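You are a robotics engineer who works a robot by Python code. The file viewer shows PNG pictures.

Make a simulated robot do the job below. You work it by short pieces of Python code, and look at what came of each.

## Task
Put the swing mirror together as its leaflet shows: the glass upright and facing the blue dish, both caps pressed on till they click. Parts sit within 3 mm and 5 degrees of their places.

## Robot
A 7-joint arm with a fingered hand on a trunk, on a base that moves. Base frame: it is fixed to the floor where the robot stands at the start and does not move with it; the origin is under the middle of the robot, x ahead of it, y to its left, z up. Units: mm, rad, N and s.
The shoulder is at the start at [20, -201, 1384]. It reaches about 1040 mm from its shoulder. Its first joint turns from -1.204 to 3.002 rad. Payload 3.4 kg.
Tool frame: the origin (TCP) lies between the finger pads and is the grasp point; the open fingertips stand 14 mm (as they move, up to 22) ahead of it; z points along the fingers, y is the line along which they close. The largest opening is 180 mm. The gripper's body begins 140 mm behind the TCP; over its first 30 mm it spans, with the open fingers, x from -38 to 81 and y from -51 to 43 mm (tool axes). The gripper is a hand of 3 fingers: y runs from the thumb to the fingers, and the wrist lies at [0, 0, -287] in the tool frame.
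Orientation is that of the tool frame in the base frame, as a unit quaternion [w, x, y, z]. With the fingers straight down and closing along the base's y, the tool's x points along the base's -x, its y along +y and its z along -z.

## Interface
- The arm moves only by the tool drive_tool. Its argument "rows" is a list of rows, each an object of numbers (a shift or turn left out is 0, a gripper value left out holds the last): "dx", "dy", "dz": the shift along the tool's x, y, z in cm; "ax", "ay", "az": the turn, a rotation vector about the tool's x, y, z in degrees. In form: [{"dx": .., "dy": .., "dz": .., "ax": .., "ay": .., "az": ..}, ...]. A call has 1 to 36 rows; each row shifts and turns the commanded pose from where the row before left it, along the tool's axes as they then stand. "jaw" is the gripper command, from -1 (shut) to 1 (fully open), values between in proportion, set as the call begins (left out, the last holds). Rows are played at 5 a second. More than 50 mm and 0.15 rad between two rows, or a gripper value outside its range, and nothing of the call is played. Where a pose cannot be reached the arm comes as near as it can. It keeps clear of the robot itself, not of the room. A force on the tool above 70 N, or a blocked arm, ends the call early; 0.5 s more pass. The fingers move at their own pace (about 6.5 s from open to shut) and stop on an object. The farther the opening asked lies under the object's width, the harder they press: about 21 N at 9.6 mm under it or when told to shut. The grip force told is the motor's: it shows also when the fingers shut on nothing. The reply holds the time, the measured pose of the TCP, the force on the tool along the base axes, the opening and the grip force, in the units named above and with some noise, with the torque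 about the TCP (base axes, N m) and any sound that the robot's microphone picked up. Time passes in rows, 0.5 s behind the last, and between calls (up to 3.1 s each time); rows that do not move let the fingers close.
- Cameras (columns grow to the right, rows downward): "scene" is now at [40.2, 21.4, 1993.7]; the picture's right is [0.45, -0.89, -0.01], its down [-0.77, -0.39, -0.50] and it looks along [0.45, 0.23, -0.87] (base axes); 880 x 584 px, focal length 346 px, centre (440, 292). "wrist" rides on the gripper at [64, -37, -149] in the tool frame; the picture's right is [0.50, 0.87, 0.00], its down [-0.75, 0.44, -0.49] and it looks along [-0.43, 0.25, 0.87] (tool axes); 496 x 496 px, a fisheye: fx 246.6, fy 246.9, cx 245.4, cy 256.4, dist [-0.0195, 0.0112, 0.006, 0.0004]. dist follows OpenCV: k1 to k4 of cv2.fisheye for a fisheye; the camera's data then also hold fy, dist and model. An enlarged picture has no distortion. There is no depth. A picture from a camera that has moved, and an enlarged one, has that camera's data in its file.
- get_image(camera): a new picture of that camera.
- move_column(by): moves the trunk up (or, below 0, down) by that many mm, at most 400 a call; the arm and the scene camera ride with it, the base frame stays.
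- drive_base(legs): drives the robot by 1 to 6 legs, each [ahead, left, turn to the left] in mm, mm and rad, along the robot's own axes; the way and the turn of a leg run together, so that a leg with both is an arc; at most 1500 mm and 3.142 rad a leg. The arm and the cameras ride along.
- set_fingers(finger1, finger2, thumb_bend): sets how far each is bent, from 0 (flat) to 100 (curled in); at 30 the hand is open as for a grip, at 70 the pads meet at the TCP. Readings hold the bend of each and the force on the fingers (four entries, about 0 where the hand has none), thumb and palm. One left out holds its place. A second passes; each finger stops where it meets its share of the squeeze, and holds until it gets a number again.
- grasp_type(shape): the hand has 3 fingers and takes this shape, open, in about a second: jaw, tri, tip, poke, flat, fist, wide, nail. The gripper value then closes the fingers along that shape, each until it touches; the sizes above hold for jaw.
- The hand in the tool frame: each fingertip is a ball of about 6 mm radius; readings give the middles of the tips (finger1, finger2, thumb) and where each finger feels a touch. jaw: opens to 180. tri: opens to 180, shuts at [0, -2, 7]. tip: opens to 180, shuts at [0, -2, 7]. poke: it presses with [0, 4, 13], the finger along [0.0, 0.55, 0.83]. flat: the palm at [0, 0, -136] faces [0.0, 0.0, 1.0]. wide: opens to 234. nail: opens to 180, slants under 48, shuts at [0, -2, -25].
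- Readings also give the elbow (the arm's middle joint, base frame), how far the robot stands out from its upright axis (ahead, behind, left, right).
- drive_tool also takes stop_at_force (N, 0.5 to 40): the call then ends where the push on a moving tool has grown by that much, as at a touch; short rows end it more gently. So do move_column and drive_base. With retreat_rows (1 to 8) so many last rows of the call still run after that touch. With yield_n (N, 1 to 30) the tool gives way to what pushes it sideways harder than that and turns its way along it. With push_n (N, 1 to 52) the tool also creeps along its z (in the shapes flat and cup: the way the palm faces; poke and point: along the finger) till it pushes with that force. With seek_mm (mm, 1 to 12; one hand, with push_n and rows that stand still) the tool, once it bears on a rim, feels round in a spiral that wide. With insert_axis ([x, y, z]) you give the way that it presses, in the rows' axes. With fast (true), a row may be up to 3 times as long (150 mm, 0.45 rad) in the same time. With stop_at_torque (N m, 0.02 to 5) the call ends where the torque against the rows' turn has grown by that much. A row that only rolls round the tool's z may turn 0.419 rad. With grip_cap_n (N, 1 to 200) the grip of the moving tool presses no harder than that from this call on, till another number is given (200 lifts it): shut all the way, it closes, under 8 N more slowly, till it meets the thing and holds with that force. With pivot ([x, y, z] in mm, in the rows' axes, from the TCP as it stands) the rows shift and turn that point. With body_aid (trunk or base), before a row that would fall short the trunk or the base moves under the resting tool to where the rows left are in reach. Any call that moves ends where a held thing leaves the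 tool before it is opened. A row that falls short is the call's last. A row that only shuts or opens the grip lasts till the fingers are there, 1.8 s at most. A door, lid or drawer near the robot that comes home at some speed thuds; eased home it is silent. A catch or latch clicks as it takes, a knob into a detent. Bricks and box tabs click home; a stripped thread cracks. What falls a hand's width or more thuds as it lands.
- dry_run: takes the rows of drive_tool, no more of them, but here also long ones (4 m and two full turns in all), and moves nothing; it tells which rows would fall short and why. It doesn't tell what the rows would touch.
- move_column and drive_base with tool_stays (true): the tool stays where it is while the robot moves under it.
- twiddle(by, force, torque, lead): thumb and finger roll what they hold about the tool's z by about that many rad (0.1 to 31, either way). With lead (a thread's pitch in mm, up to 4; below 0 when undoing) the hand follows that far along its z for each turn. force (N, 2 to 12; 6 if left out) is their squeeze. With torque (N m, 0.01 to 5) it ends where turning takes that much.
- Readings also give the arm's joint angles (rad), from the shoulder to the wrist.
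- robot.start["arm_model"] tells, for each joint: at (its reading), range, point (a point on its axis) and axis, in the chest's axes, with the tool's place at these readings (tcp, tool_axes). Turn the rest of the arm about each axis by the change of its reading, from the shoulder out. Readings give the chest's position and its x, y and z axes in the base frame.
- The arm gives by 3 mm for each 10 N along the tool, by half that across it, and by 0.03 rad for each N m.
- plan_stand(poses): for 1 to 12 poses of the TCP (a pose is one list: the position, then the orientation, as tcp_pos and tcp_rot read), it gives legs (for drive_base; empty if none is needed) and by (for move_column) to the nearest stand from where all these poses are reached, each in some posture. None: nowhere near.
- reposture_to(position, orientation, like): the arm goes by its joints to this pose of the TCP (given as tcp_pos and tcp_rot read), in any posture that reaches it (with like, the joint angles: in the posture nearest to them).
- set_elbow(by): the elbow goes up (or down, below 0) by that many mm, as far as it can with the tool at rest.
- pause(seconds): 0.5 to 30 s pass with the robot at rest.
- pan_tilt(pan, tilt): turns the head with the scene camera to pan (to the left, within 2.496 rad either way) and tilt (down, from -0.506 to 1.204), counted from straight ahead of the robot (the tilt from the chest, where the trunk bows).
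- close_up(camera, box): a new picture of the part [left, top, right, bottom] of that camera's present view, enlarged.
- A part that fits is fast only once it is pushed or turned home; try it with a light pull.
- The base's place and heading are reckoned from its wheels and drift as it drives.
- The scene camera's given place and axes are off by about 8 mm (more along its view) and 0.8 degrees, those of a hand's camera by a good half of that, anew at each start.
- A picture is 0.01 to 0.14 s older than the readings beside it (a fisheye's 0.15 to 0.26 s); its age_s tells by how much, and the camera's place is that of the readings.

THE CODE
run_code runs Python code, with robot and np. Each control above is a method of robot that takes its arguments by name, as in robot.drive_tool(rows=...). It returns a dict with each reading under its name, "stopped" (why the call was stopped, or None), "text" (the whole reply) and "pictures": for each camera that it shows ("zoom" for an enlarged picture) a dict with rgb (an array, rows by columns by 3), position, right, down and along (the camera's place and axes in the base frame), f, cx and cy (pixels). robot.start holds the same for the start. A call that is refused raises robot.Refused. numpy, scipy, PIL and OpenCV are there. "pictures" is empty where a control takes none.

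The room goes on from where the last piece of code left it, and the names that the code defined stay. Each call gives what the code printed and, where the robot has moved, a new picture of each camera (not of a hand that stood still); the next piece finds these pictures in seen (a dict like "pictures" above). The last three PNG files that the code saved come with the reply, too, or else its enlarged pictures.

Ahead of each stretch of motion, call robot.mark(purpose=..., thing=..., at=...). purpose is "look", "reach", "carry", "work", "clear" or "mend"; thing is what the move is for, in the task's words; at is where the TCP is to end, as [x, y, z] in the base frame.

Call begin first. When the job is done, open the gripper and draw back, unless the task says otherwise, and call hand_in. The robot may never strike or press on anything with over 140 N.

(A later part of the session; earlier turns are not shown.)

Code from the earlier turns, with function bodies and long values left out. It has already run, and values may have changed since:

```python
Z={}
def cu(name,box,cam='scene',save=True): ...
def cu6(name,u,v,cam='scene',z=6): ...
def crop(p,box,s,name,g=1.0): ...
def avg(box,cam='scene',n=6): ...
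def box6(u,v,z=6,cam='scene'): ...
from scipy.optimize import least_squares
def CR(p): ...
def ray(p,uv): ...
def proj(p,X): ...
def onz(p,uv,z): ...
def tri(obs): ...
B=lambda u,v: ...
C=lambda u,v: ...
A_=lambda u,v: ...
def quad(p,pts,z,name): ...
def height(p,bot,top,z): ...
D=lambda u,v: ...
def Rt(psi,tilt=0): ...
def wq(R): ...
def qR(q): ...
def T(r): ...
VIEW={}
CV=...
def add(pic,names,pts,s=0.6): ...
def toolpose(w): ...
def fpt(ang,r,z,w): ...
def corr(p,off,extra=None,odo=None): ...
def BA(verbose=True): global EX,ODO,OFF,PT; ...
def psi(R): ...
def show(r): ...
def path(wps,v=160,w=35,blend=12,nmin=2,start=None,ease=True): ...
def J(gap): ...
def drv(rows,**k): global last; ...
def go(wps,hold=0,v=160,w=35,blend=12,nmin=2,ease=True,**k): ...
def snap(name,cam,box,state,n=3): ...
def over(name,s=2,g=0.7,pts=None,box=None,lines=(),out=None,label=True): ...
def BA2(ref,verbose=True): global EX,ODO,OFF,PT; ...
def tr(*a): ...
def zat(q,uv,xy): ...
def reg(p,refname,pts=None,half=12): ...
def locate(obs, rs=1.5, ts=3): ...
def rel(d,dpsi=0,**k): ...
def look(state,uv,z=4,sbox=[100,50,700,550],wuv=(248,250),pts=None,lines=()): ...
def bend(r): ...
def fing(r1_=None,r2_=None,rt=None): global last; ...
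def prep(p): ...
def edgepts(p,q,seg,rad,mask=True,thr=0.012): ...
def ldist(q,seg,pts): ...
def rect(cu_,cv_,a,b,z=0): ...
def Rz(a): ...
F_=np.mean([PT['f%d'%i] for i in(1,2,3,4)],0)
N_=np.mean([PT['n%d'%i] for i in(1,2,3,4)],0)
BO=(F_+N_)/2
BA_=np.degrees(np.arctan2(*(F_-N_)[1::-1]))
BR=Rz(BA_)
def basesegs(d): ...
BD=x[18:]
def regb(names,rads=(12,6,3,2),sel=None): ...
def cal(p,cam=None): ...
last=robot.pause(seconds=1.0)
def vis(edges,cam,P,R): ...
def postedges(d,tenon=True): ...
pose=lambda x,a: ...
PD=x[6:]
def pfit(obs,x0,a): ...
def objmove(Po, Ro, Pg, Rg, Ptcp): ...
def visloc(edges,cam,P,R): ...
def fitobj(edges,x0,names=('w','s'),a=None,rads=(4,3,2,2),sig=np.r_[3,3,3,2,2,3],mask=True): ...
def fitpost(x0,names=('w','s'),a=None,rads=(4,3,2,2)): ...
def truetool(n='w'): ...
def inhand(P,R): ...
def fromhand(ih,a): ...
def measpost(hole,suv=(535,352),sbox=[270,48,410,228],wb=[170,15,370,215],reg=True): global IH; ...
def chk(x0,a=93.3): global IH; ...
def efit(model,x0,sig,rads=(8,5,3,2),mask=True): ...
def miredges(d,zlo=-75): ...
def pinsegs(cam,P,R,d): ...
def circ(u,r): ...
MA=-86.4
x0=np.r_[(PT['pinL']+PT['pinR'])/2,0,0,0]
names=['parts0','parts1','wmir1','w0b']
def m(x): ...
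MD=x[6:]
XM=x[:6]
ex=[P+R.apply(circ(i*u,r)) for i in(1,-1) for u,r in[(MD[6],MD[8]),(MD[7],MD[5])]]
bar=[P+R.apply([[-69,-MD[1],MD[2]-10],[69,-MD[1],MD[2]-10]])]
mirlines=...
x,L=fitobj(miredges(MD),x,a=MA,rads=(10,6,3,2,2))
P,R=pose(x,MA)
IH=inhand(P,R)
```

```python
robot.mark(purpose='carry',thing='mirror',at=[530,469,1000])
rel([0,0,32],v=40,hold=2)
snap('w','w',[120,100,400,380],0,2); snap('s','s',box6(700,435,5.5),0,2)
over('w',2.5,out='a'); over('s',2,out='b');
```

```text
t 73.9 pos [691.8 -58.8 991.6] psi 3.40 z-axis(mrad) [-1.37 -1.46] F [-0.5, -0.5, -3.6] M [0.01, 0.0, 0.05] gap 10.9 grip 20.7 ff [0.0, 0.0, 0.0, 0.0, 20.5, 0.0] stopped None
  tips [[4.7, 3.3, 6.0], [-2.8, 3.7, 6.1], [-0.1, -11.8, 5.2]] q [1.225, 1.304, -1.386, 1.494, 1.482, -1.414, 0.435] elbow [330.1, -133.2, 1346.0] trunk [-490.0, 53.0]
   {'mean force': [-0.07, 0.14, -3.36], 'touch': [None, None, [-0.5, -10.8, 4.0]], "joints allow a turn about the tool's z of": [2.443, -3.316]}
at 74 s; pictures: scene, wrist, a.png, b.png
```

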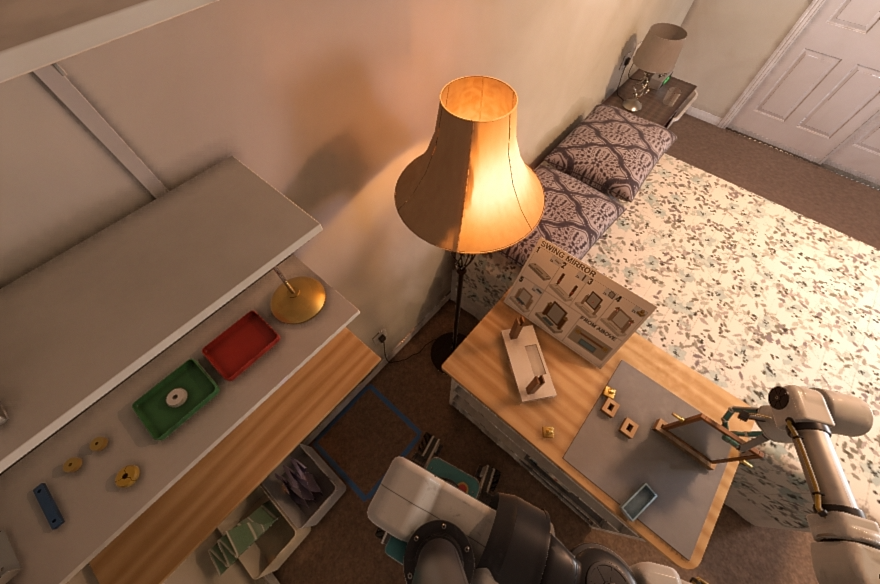

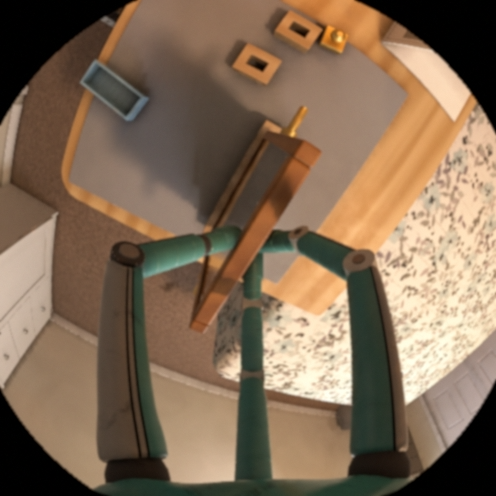

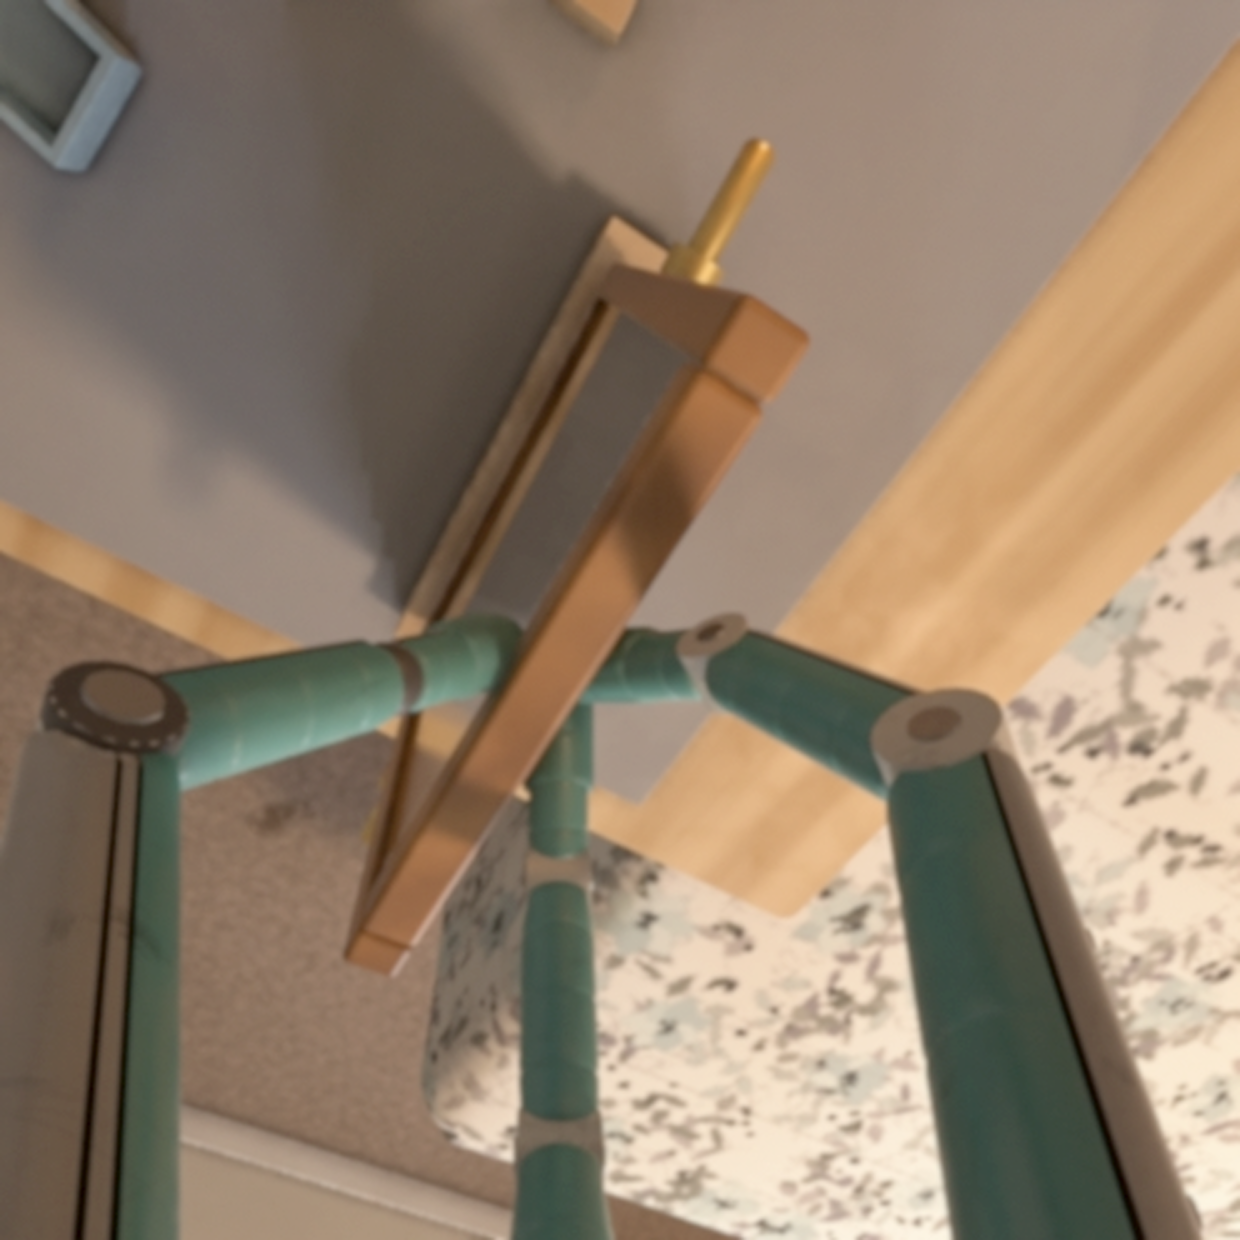

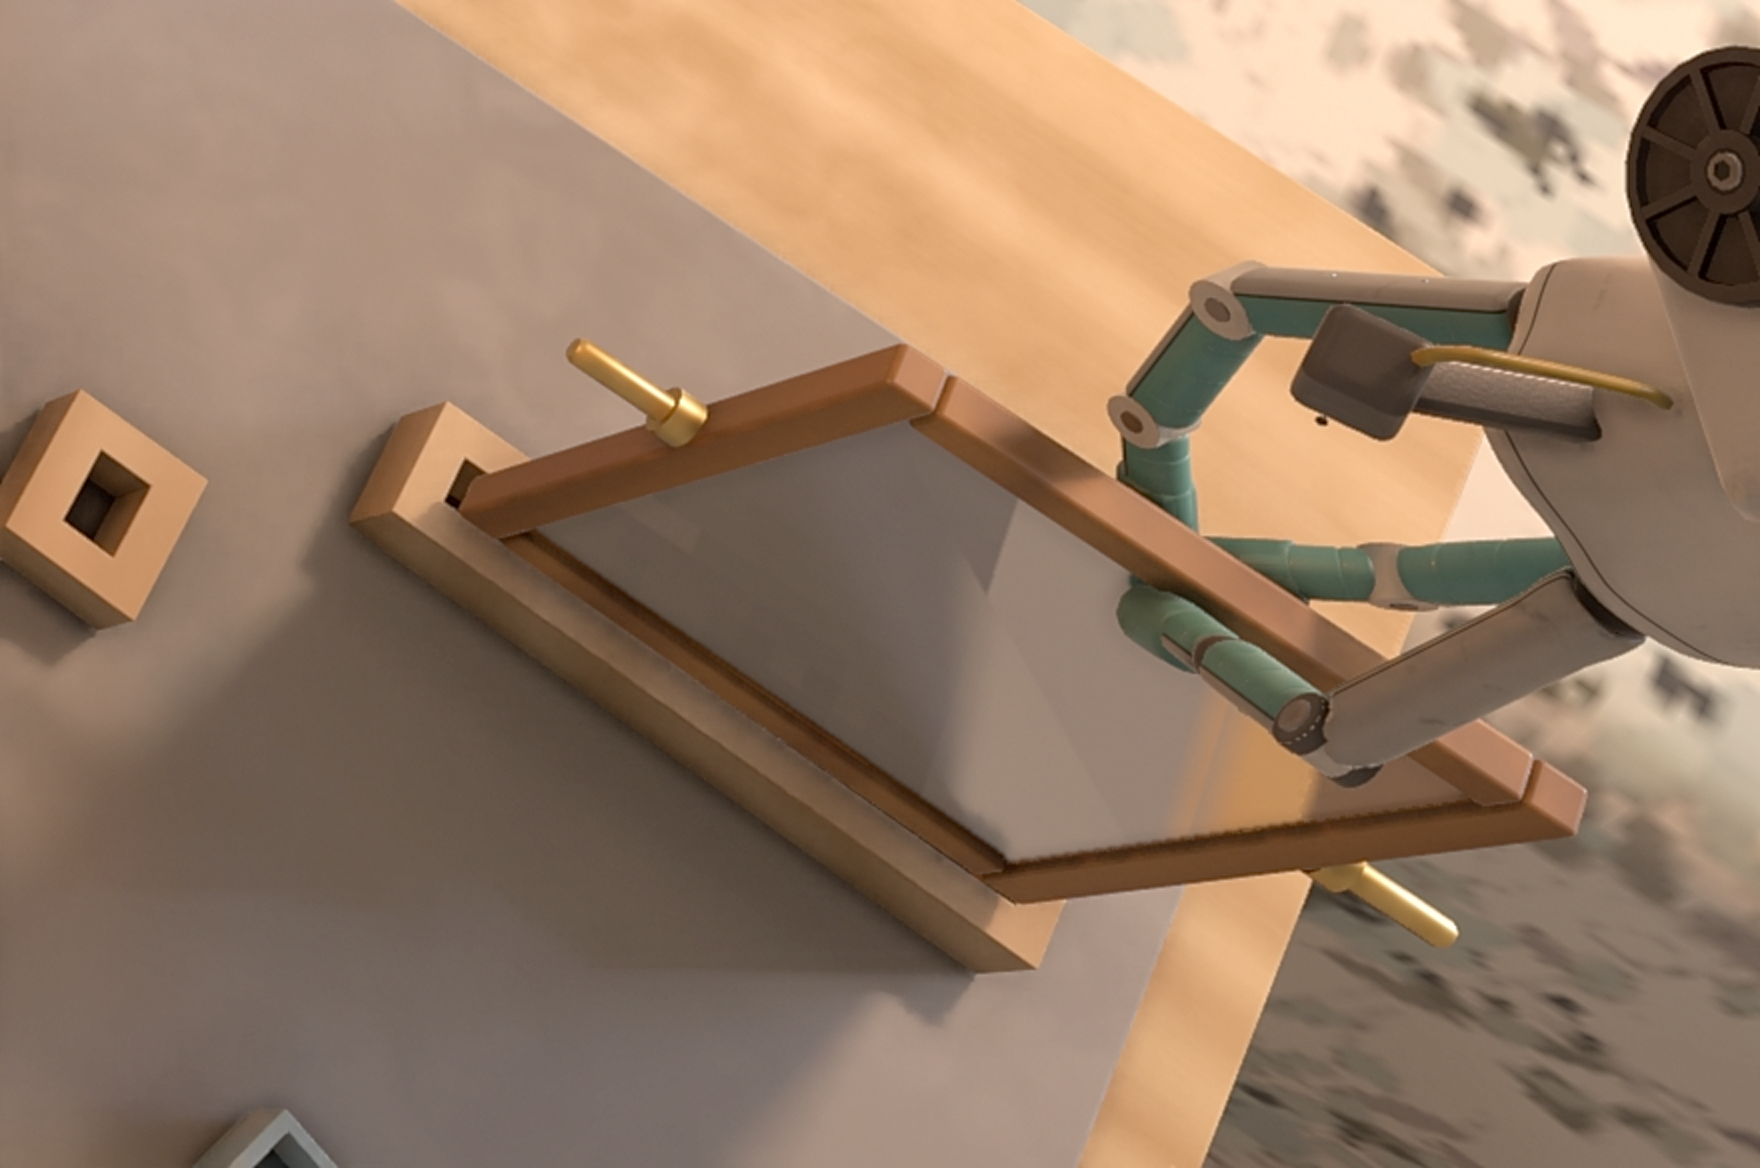

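```python
w_,t_,h_=MD[:3]
x=pfit([('w',(-w_,-t_,h_),(748,295)),('w',(-w_,t_,h_),(808,338)),('w',(w_,-t_,h_),(346,959)),('w',(w_,t_,h_),(394,975)),('w',(-110,0,0),(758,150)),('s',(-110,0,0),(579,351)),('s',(-w_,-t_,h_),(887,382)),('s',(-w_,t_,h_),(906,344)),('s',(w_,-t_,h_),(1577,836)),('s',(110,0,0),(1446,935))],np.r_[687,-62,922,0,0,0],MA)
x,L=fitobj(miredges(MD),x,a=MA); P,R=pose(x,MA); IH=inhand(P,R); print(IH[0],IH[0]+IH[1].apply([0,0,h_]))
for uv,c in [((460,513),(-w_,-t_)),((1018,904),(w_,-t_))]:
    o,d=ray(cal(Z['s']),CV['s'](*uv)); o=R.inv().apply(o-P); d=R.inv().apply(d); print(o+d*((np.array(c)-o[:2])@d[:2])/(d[:2]@d[:2]))
def toolfor(Pg,Rg,ih=None):
    ih=ih or IH; R=Rg*ih[1].inv(); return Pg-R.apply(ih[0]),R
Pg,Rg=toolfor(BO+[0,0,139+104+16],BR); print(Pg,psi(Rg),Rg.apply([0,0,1]))
Rg=Rt(psi(Rg)); Pg=BO+[0,0,139+104+16]-Rg.apply(IH[0])
Pn,Rn=T(last)
rows=path([(Pn+[-5,10,35],Rt(8)),([600,270,1150],Rt(95)),(Pg+[0,0,6],Rg),(Pg,Rg)],v=120,w=28,blend=15)
d=robot.dry_run(rows=rows)['text']; print(len(rows),d,Pg)
if d.startswith('every') and len(rows)<=34 and abs(psi(Rg)-144.8)<4:
    drv(rows+[{'dz':0}]*2)
    snap('w','w',[120,90,400,370],0,2); snap('s','s',box6(545,352,5),0,2)
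    regb(['s']); regb(['w'])
    x=fromhand(IH,BA_); x,L=fitobj(miredges(MD,-98),x,rads=(8,5,3,2,2))
    over('w',2.5,lines=L[0]+mirlines(x,BA_)+basesegs(BD),out='a'); over('s',2.5,box=[200,30,680,560],lines=L[1]+mirlines(x,BA_),out='b');
```

```text
pfit [684.31 -62.49 925.67   0.2    2.35   1.1 ] [-1.99  1.25 -2.16  0.1  -1.14 -0.78 -2.55 -1.22 -1.33 -0.82  0.39 -1.26  1.24 -2.63 -0.95 -2.09 -0.24 -2.87  0.76 -0.48]
  n 223 median px 0.25 inl 0.91 sd [0.28 0.2  0.19 0.11 0.18 0.05]
obj [688.64 -65.57 923.14  -0.75   0.01   0.42]
[-5.05 -3.76 70.84] [-4.3  -3.64 -8.96]
[ -79.15   -5.92 -115.36]
[  79.62   -5.87 -116.42]
[ 529.55  466.65 1143.48] 144.16199661694353 [-0.01 -0.01 -1.  ]
29 every row is in reach
fingertips at the last pose, as now bent (base frame): [[523.0, 464.0, 1140.0], [527.0, 469.0, 1140.0], [538.0, 458.0, 1140.0]] [ 529.08  466.17 1143.43]
t 80.1 pos [ 529.5  464.4 1148.1] psi 144.26 z-axis(mrad) [0.87 2.69] F [-0.3, -0.3, -3.4] M [0.02, 0.04, 0.0] gap 10.9 grip 21.1 ff [0.0, 0.1, 0.1, 0.1, 20.4, 0.1] stopped None
  tips [[4.7, 3.3, 6.0], [-2.8, 3.7, 6.1], [-0.1, -11.8, 5.2]] q [1.513, 0.569, -1.356, 1.998, 1.595, -1.758, -0.789] elbow [480.9, 108.6, 1367.7] trunk [-490.0, 53.0]
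   {'mean force': [0.59, -0.06, -3.23], 'touch': [None, None, [0.5, -9.6, 4.2]], "joints allow a turn about the tool's z of": [3.84, -2.094]}
  n 130 median px 0.22 inl 0.93 sd [0.64 0.61 0.57 0.77 0.8  0.73]
reg ['s'] [ 0.   -0.1   0.88  2.33  3.21 -0.44]
  n 120 median px 0.23 inl 0.96 sd [0.69 0.69 0.66 0.36 0.36 0.56]
reg ['w'] [-0.15  0.   -0.09  0.27 -2.21 -0.13]
  n 200 median px 0.39 inl 0.89 sd [0.21 0.06 0.14 0.06 0.15 0.04]
obj [ 537.68  464.68 1079.16   -1.01   -0.93    1.22]
at 80 s; pictures: scene, wrist, a.png, b.png
```

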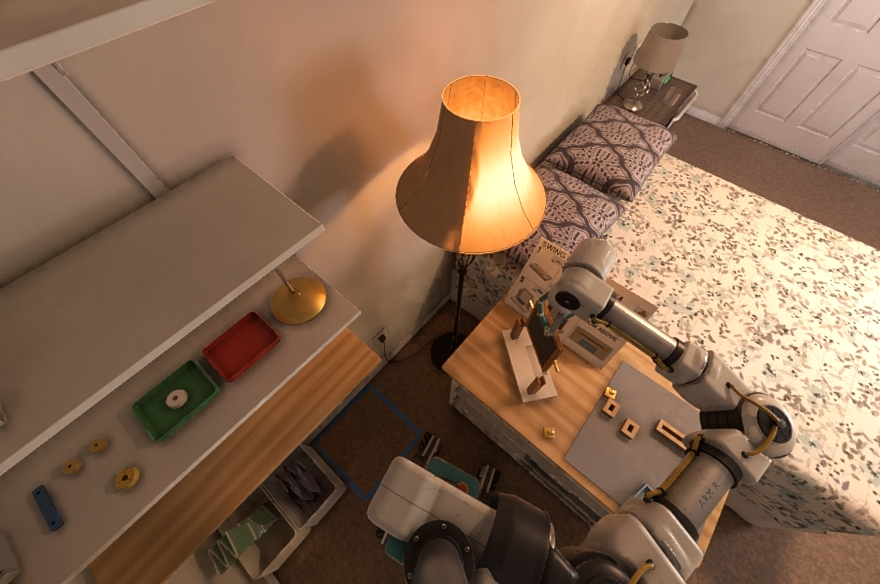

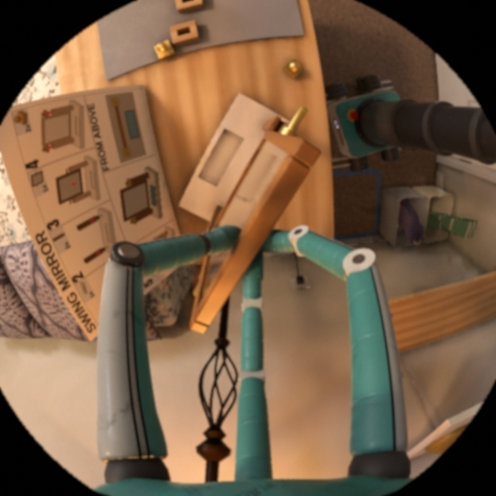

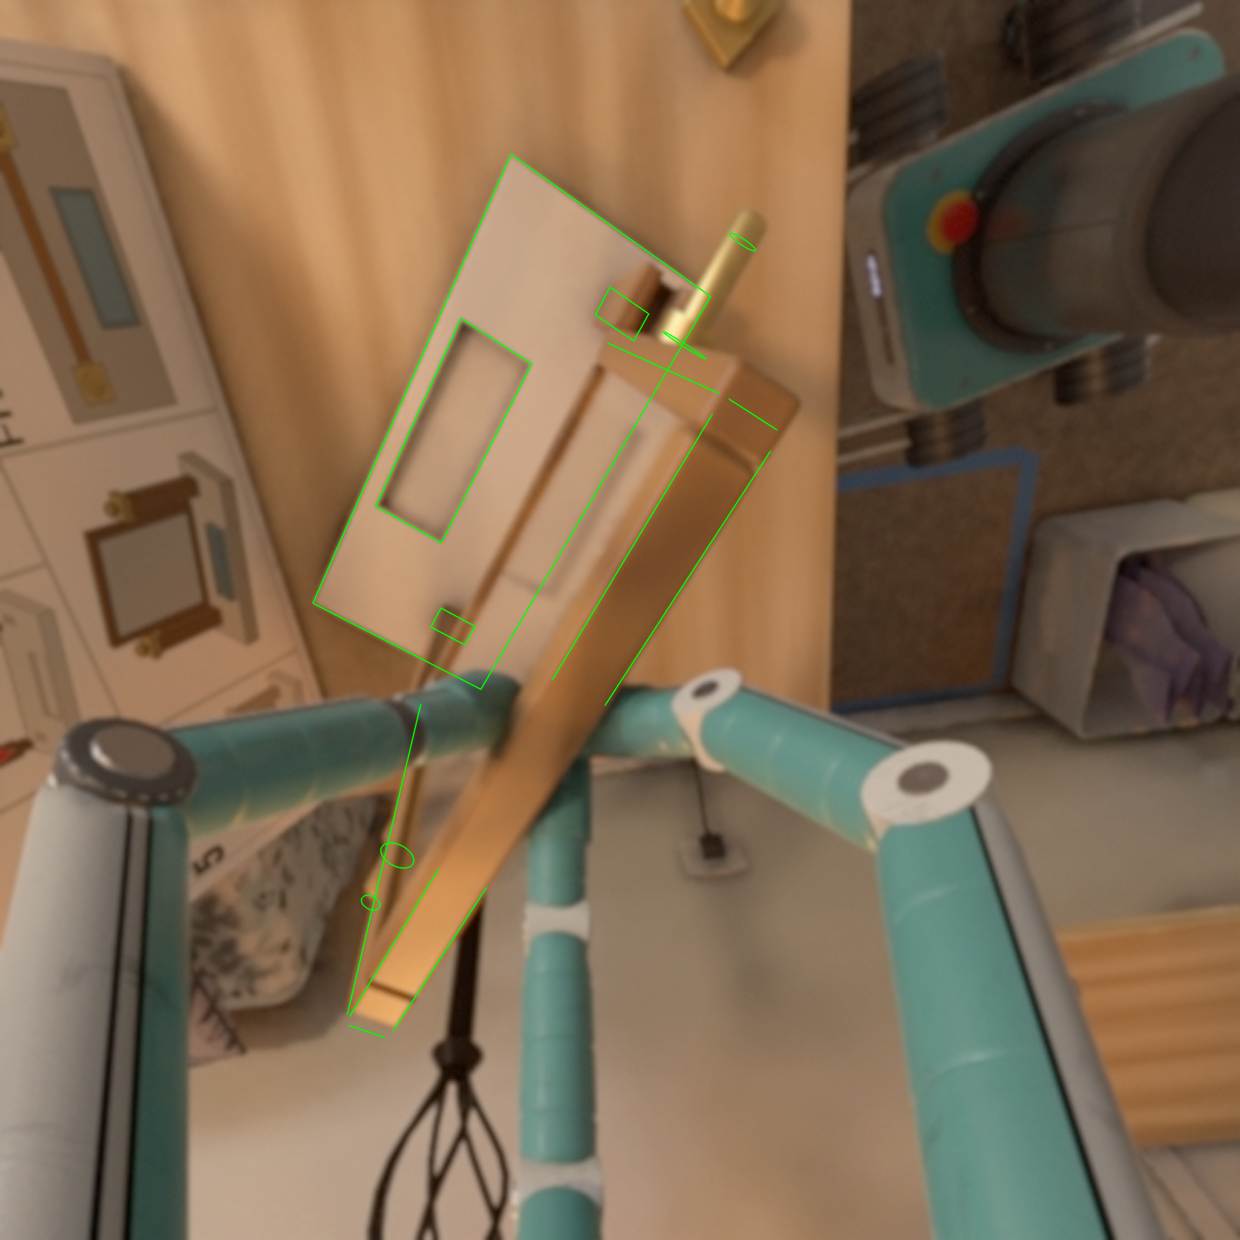

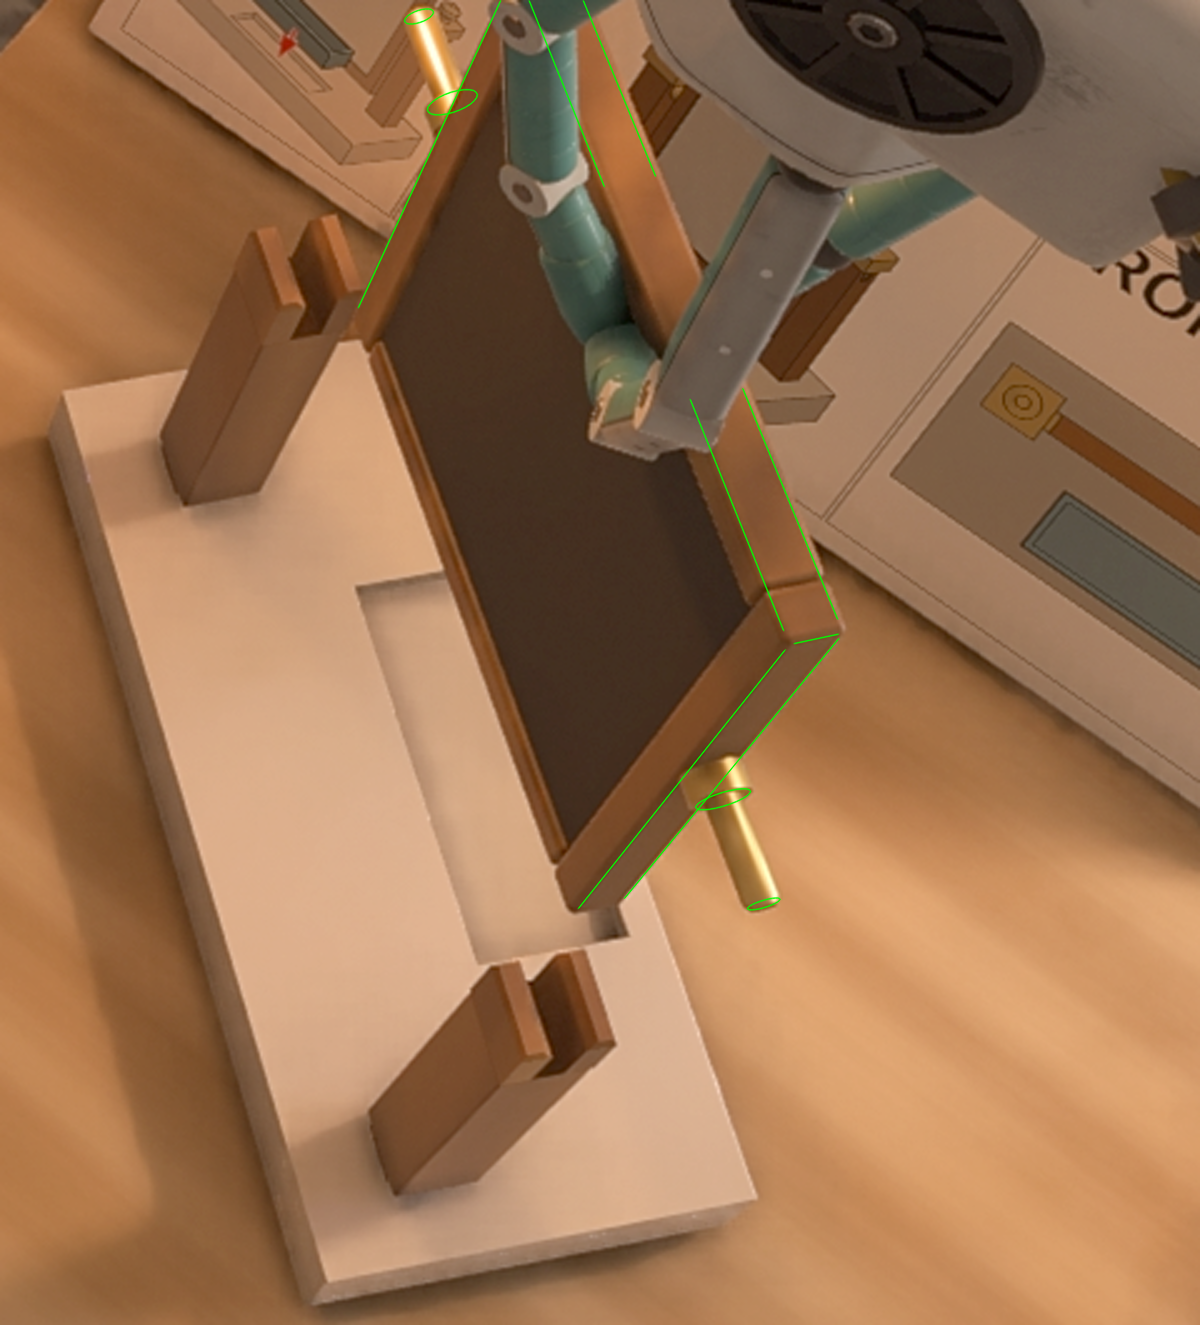

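```python
def pfit(obs,x0,a,sig=[10,10,10,3,3,5]):
    def res(x):
        P,R=pose(x,a); return np.r_[np.concatenate([proj(cal(Z[n]),P+R.apply(X))[0]-CV[n](*uv) for n,X,uv in obs]),(x-x0)/sig]
    s=least_squares(res,x0); print('pfit',s.x,s.fun[:-6]); return s.x
x=pfit([('w',(-w_,-t_,h_),(738,358)),('w',(-w_,t_,h_),(800,401)),('w',(w_,-t_,h_),(351,1015)),('w',(w_,t_,h_),(395,1030)),('w',(-110,0,0),(749,221)),('s',(-110,0,0),(763,903)),('s',(-w_,-t_,h_),(843,632)),('s',(-w_,t_,h_),(790,645)),('s',(110,0,0),(418,15))],x,BA_)
P,R=pose(x,BA_); IH=inhand(P,R); print(IH[0],IH[0]+IH[1].apply([0,0,h_]),'uv',BR.inv().apply(P-BO))
X,e=tr('w',(612,333),'s',(620,902)); print(R.inv().apply(X-P),e,BR.inv().apply(X-BO))
over('w',2.5,lines=vis(miredges(MD,-100),cal(Z['w']),P,R)+mirlines(x,BA_)+vis(postedges(PD),cal(Z['w']),N_,BR),out='a');
over('s',2.5,box=[200,30,680,560],lines=vis(miredges(MD,-100),cal(Z['s']),P,R)+mirlines(x,BA_)+vis(postedges(PD),cal(Z['s']),N_,BR)+vis(postedges(PD),cal(Z['s']),F_,BR)+basesegs(BD),out='b');
```

```text
pfit [ 535.81  462.65 1080.41   -0.46   -0.92    1.47] [-1.16  6.13 -2.12  4.37 -0.44  2.82 -0.53  2.74  0.36  3.16  2.61  5.08  3.81  6.08  3.42  5.56  1.31  3.17]
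[-3.56 -5.35 65.55] [ -3.75  -3.64 -14.23] uv [ -4.01  -3.72 266.82]
[-79.46  -5.84 -98.81] [1.64 1.64] [-83.02 -13.35 167.95]
at 80 s; pictures: a.png, b.png
```

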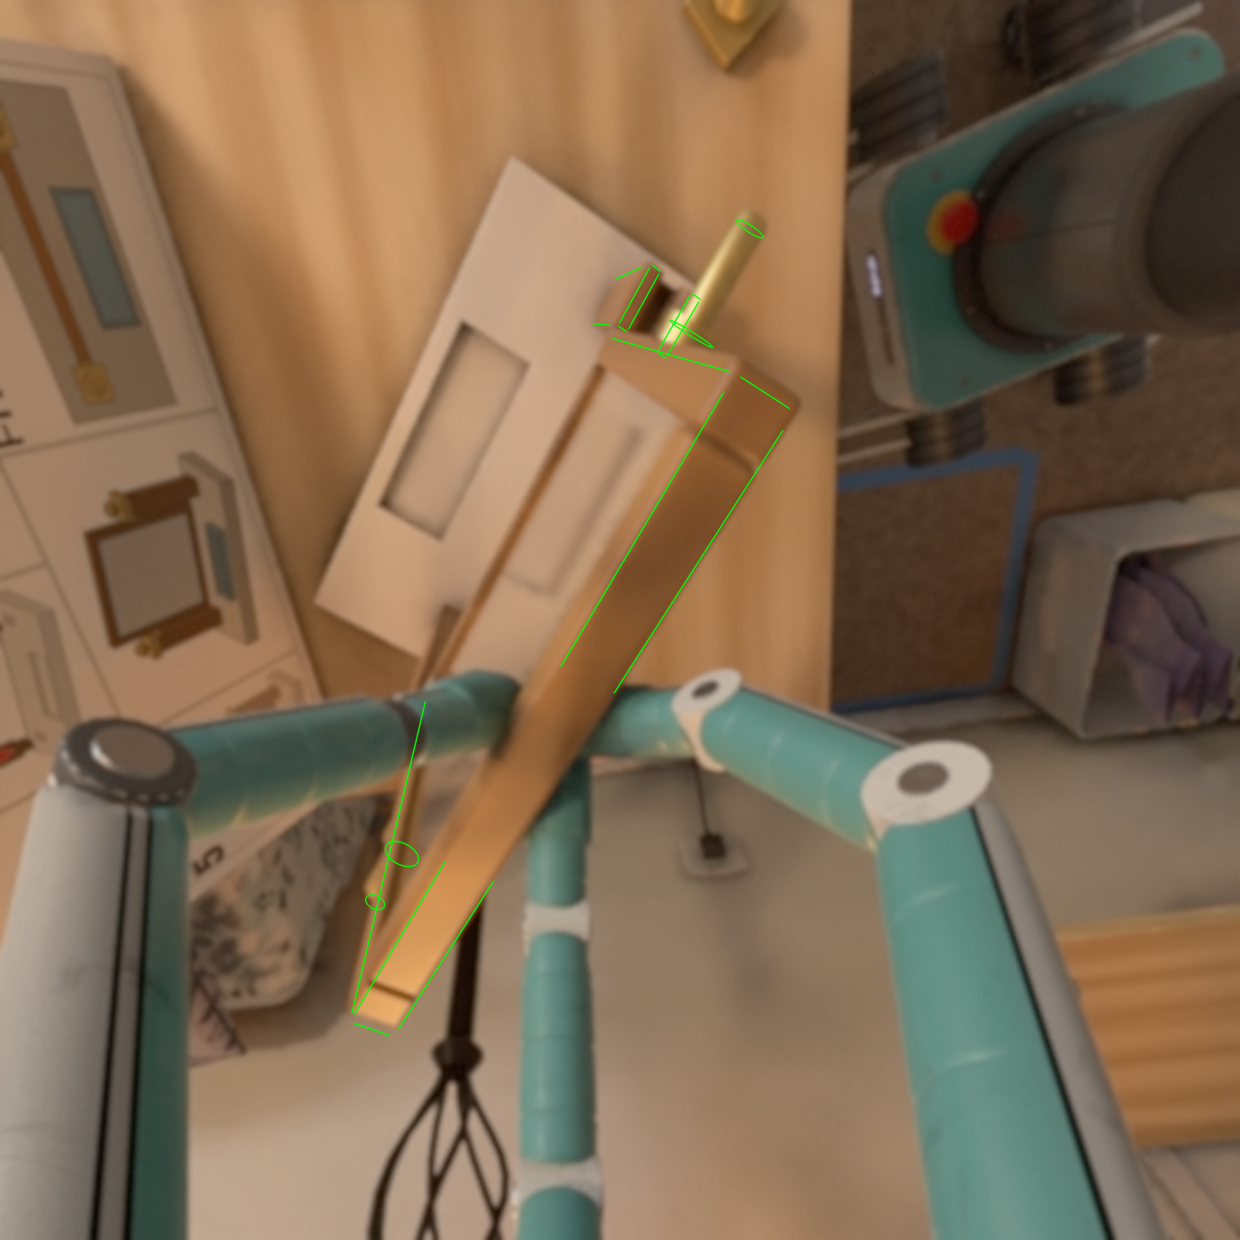

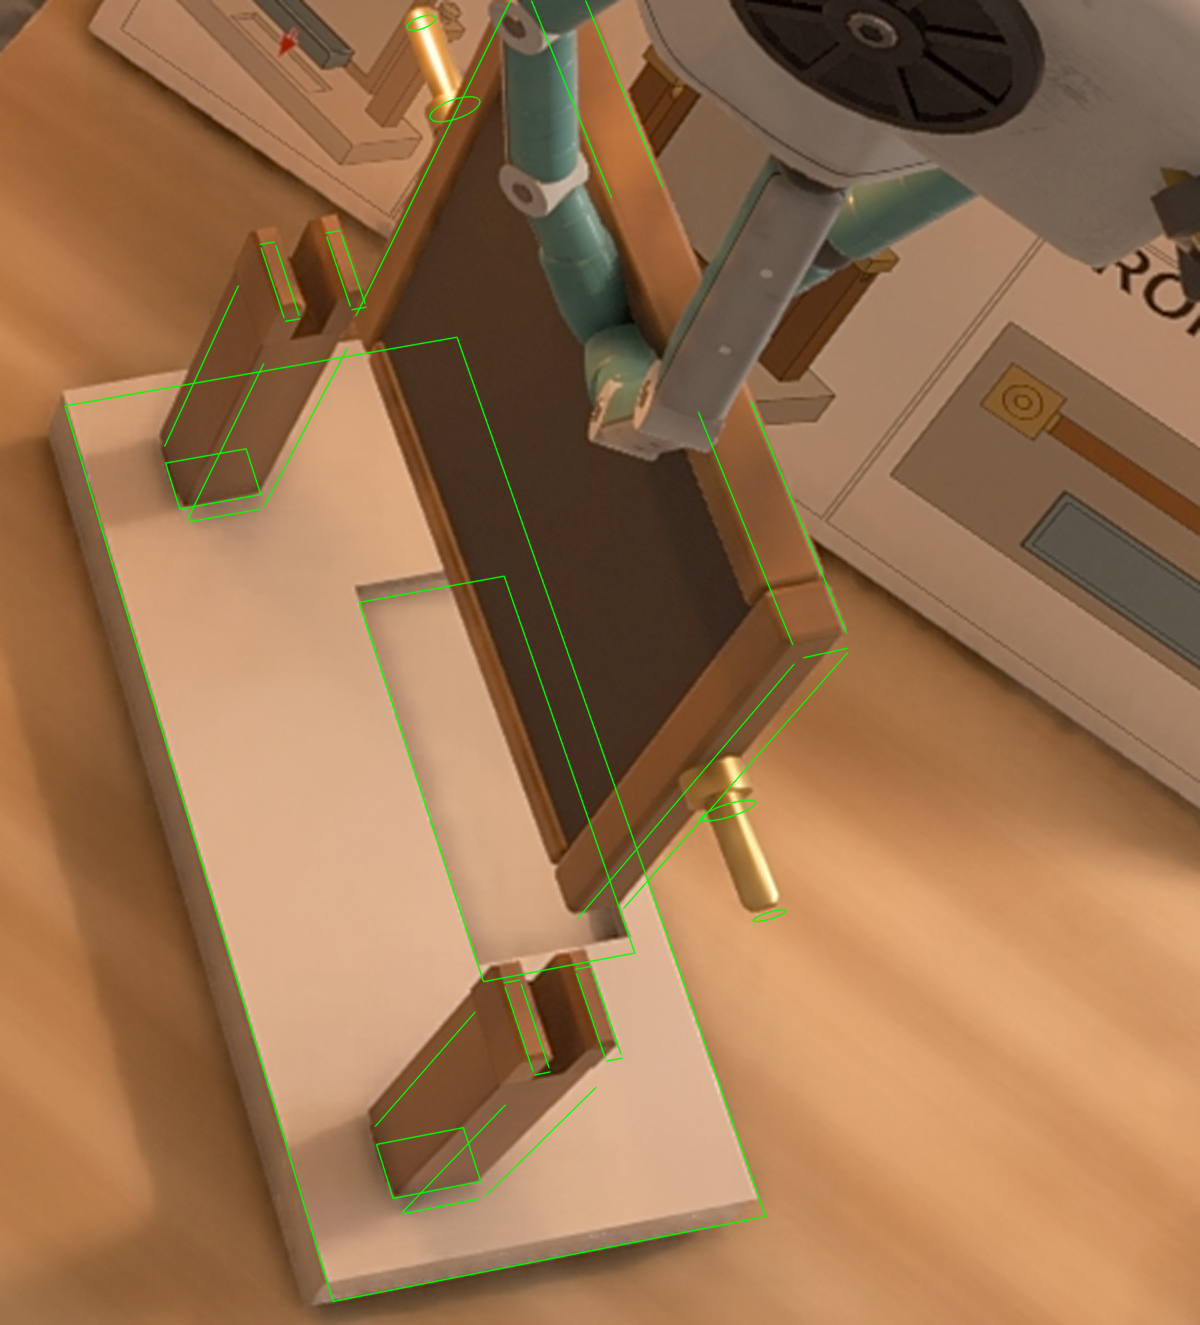

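```python
def regb(names,rads=None,sel=None,x0=None,posts=()):
    sc=Z[names[0]]['cam']=='s'; rads=rads or ((3,3,2,2) if sc else (10,6,3,2))
    segs=basesegs(BD); segs=[segs[i] for i in sel] if sel else segs
    q0=corr(Z[names[0]],OFF[Z[names[0]]['cam']])
    for hh,a in posts: segs=segs+vis(postedges(PD),q0,hh,Rz(BA_+a))
    x0=np.array([0,0,1,0,-0.5,0.4]) if sc else np.array([0,0,0,0,0,1.2]) if x0 is None else x0
    x=efit(lambda x:[(Z[n],corr(Z[n],OFF[Z[n]['cam']],x),segs) for n in names],x0,np.array([1,1,1,2,2,1]) if sc else np.array([3,3,2,3,3,1.5]),rads)
    for n in names: Z[n]['q']=corr(Z[n],OFF[Z[n]['cam']],x)
    print('reg',names,x); return x
POSTS=[(N_,0.4),(F_,2.6)]
regb(['s'],sel=range(8),posts=POSTS); regb(['w'],sel=[1,2,3,4,5,6,7],rads=(5,3,2,2))
x=pfit([('w',(-w_,-t_,h_),(738,358)),('w',(-w_,t_,h_),(800,401)),('w',(w_,-t_,h_),(351,1015)),('w',(w_,t_,h_),(395,1030)),('w',(-110,0,0),(749,221)),('s',(-110,0,0),(763,903)),('s',(-w_,-t_,h_),(843,632)),('s',(-w_,t_,h_),(790,645)),('s',(110,0,0),(418,15))],x,BA_)
P,R=pose(x,BA_); IH=inhand(P,R); print(IH[0],IH[0]+IH[1].apply([0,0,h_]),'uv',BR.inv().apply(P-BO),np.degrees((BR.inv()*R).as_rotvec()))
X,e=tr('w',(612,333),'s',(620,902)); print(R.inv().apply(X-P),e,BR.inv().apply(X-BO))
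x2,L=fitobj(miredges(MD,-98),x,rads=(3,2,2))
def mirover(x,sbox):
    P,R=pose(x,BA_)
    over('w',2.5,lines=vis(miredges(MD,-100),cal(Z['w']),P,R)+mirlines(x,BA_)+vis(postedges(PD),cal(Z['w']),N_,BR)+basesegs(BD)[:8],out='a');
    over('s',2.5,box=sbox,lines=vis(miredges(MD,-100),cal(Z['s']),P,R)+mirlines(x,BA_)+basesegs(BD)[:8],out='b');
mirover(x2,[200,30,680,560])
```

```text
n 261 median px 0.24 inl 0.97 sd [0.47 0.45 0.41 0.55 0.58 0.46]
reg ['s'] [-1.02  0.18  1.96 -0.38  0.09  0.53]
  n 98 median px 0.25 inl 0.96 sd [1.88 1.88 1.18 0.92 0.93 0.75]
reg ['w'] [-0.9  -0.02 -0.38  0.24 -1.77  1.06]
pfit [ 535.17  461.52 1080.11   -0.5    -1.07    1.42] [ 0.41  1.62 -0.73 -0.09  0.8  -0.6   0.66 -0.67  1.02  0.39  0.28 -0.36  1.16  0.94  0.8   0.37  0.47 -1.22]
[-2.04 -5.66 66.96] [ -2.11  -3.77 -12.81] uv [ -5.3   -3.85 266.53] [-1.17 -0.19  1.42]
[ -80.03   -5.91 -102.57] [0.41 0.41] [-84.79 -13.82 163.85]
  n 216 median px 0.37 inl 0.89 sd [0.18 0.05 0.13 0.05 0.13 0.04]
obj [ 533.2   460.91 1079.46   -0.88   -0.03    1.26]
at 80 s; pictures: a.png, b.png
```

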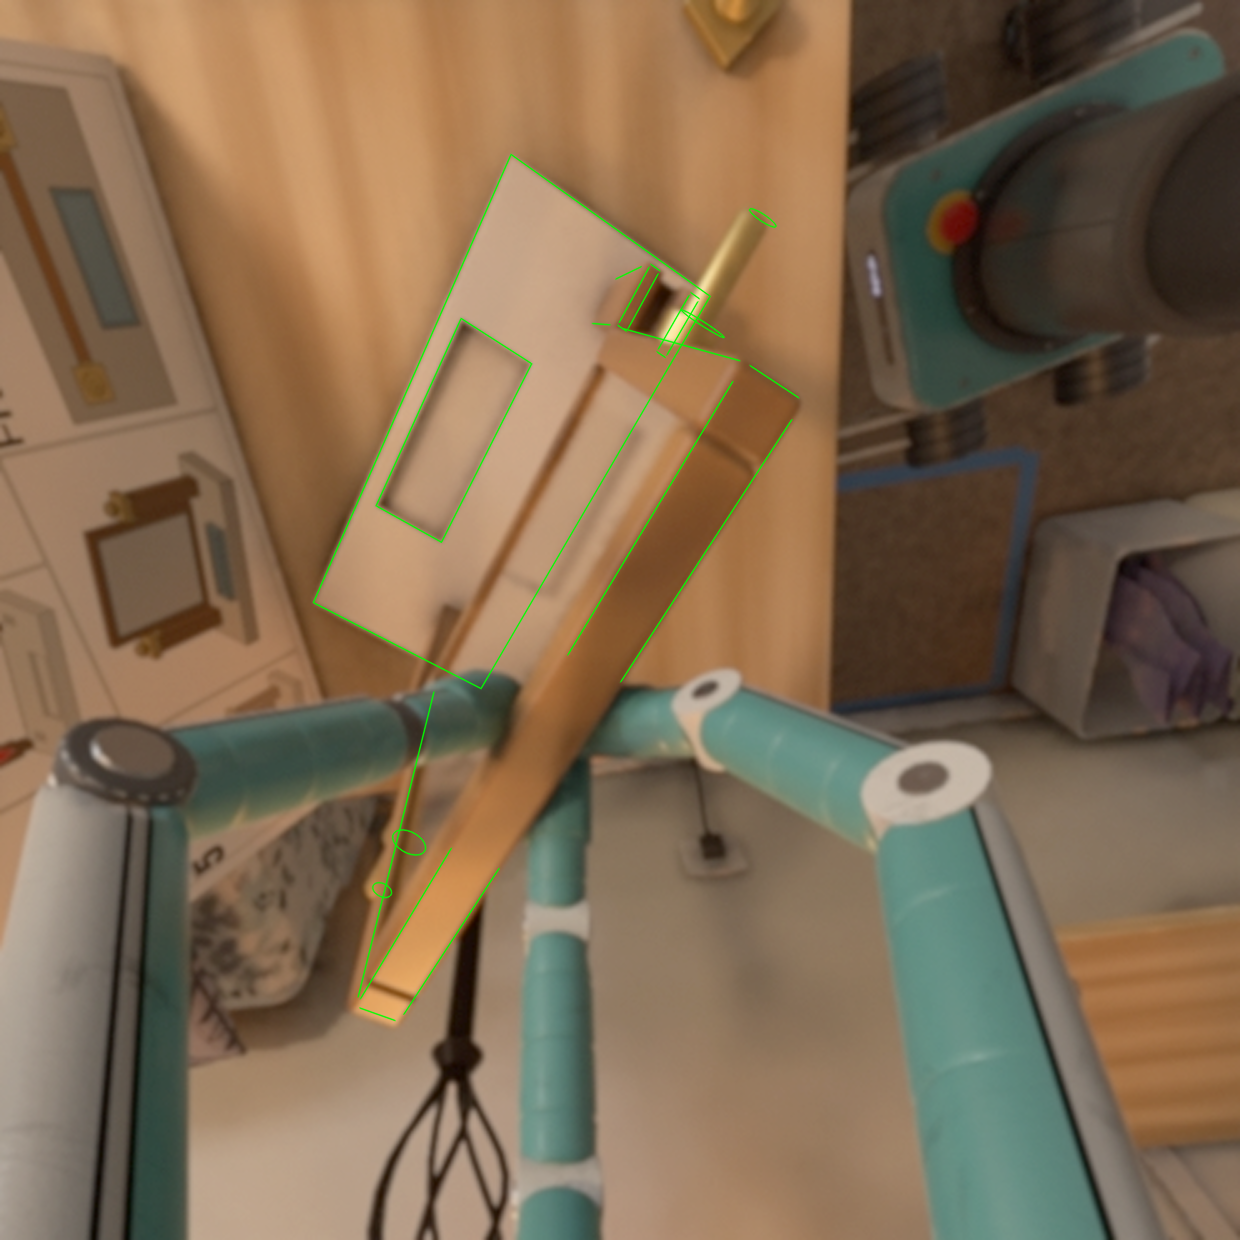

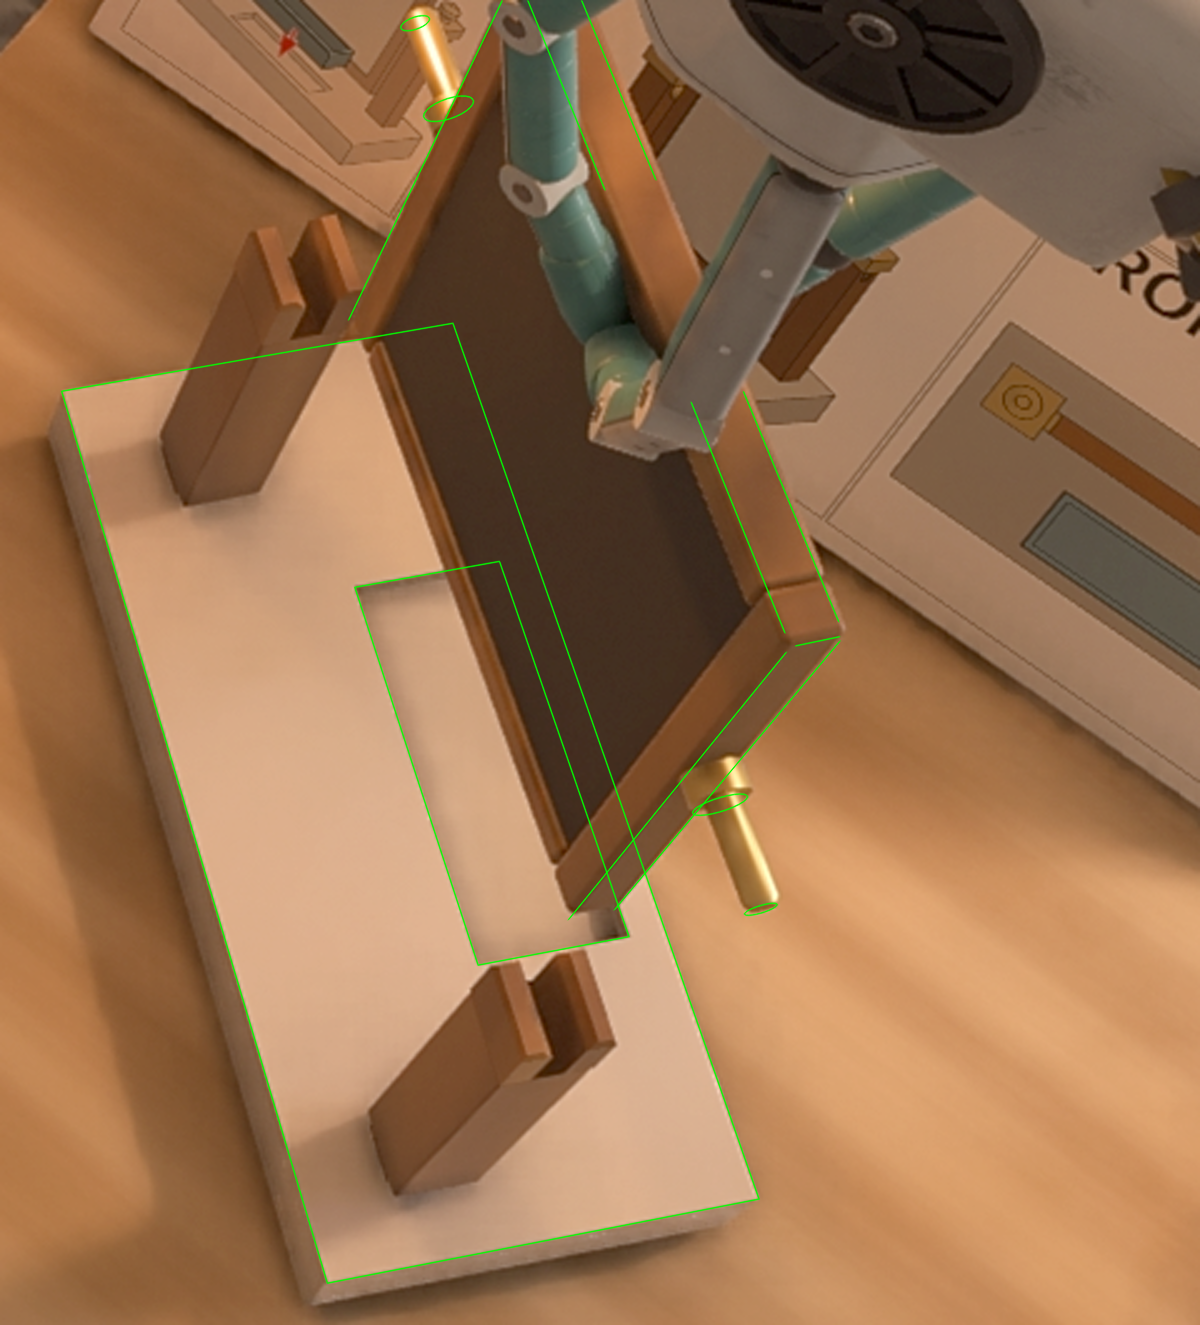

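```python
Pt=truetool()[0]; Z['wprev']=Z['w']
a=objmove(P,R,BO+[0,0,256],BR,Pt); b=objmove(P,R,BO+[0,0,151],BR,Pt)
go([a,b],v=70,w=5,blend=3,hold=3)
def snapm():
    snap('w','w',[120,90,400,370],0,2); snap('w2','w',box6(290,125,5,'wrist'),0,2); snap('s','s',box6(540,360,6),0,2)
    regb(['s'],sel=range(8),posts=POSTS); regb(['w','w2'],sel=[1,2,3,4,5,6,7],rads=(6,4,2,2))
    x=fromhand(IH,BA_); print('from hand',x,BR.inv().apply(x[:3]-BO))
    P,R=pose(x,BA_); pts={'':P+R.apply([-110,0,0]),' ':P+R.apply([110,0,0])}
    pts.update({' '*(k+2):P+R.apply([i*w_,j*t_,h_]) for k,(i,j) in enumerate([(1,1),(1,-1),(-1,1),(-1,-1)])})
    over('w',2.5,pts=pts,lines=basesegs(BD)[:8],out='a'); over('s',3,box=[200,0,620,500],pts=pts,out='b'); over('w2',2,pts=pts,lines=vis(postedges(PD),cal(Z['w2']),N_,BR),out='c'); return x
x=snapm()
```

```text
t 83.2 pos [ 529.4  471.  1033.7] psi 142.87 z-axis(mrad) [-16.09   5.4 ] F [-0.5, -0.2, -2.8] M [0.0, 0.03, -0.01] gap 10.9 grip 21.2 ff [0.0, 0.1, 0.0, 0.0, 20.6, 0.0] stopped None
  tips [[4.7, 3.3, 6.0], [-2.8, 3.7, 6.1], [-0.1, -11.8, 5.2]] q [1.342, 0.56, -1.463, 1.963, 1.396, -1.627, -0.801] elbow [473.8, 108.4, 1307.4] trunk [-490.0, 53.0]
   {'mean force': [-0.39, -0.08, -3.31], 'touch': [None, None, [-0.3, -10.5, 4.2]], "joints allow a turn about the tool's z of": [3.84, -2.094]}
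  n 254 median px 0.25 inl 0.87 sd [0.45 0.44 0.39 0.53 0.55 0.41]
reg ['s'] [-0.81  0.15  2.05 -0.43 -0.29  0.45]
  n 145 median px 0.24 inl 0.96 sd [1.9  1.91 0.9  0.71 0.71 0.36]
reg ['w', 'w2'] [-0.02  0.29 -0.8  -0.78 -0.37  2.  ]
from hand [533.78 469.64 967.77  -0.51  -0.12  -0.04] [  0.54   1.97 154.18]
at 83 s; pictures: scene, wrist, a.png, b.png, c.png
```

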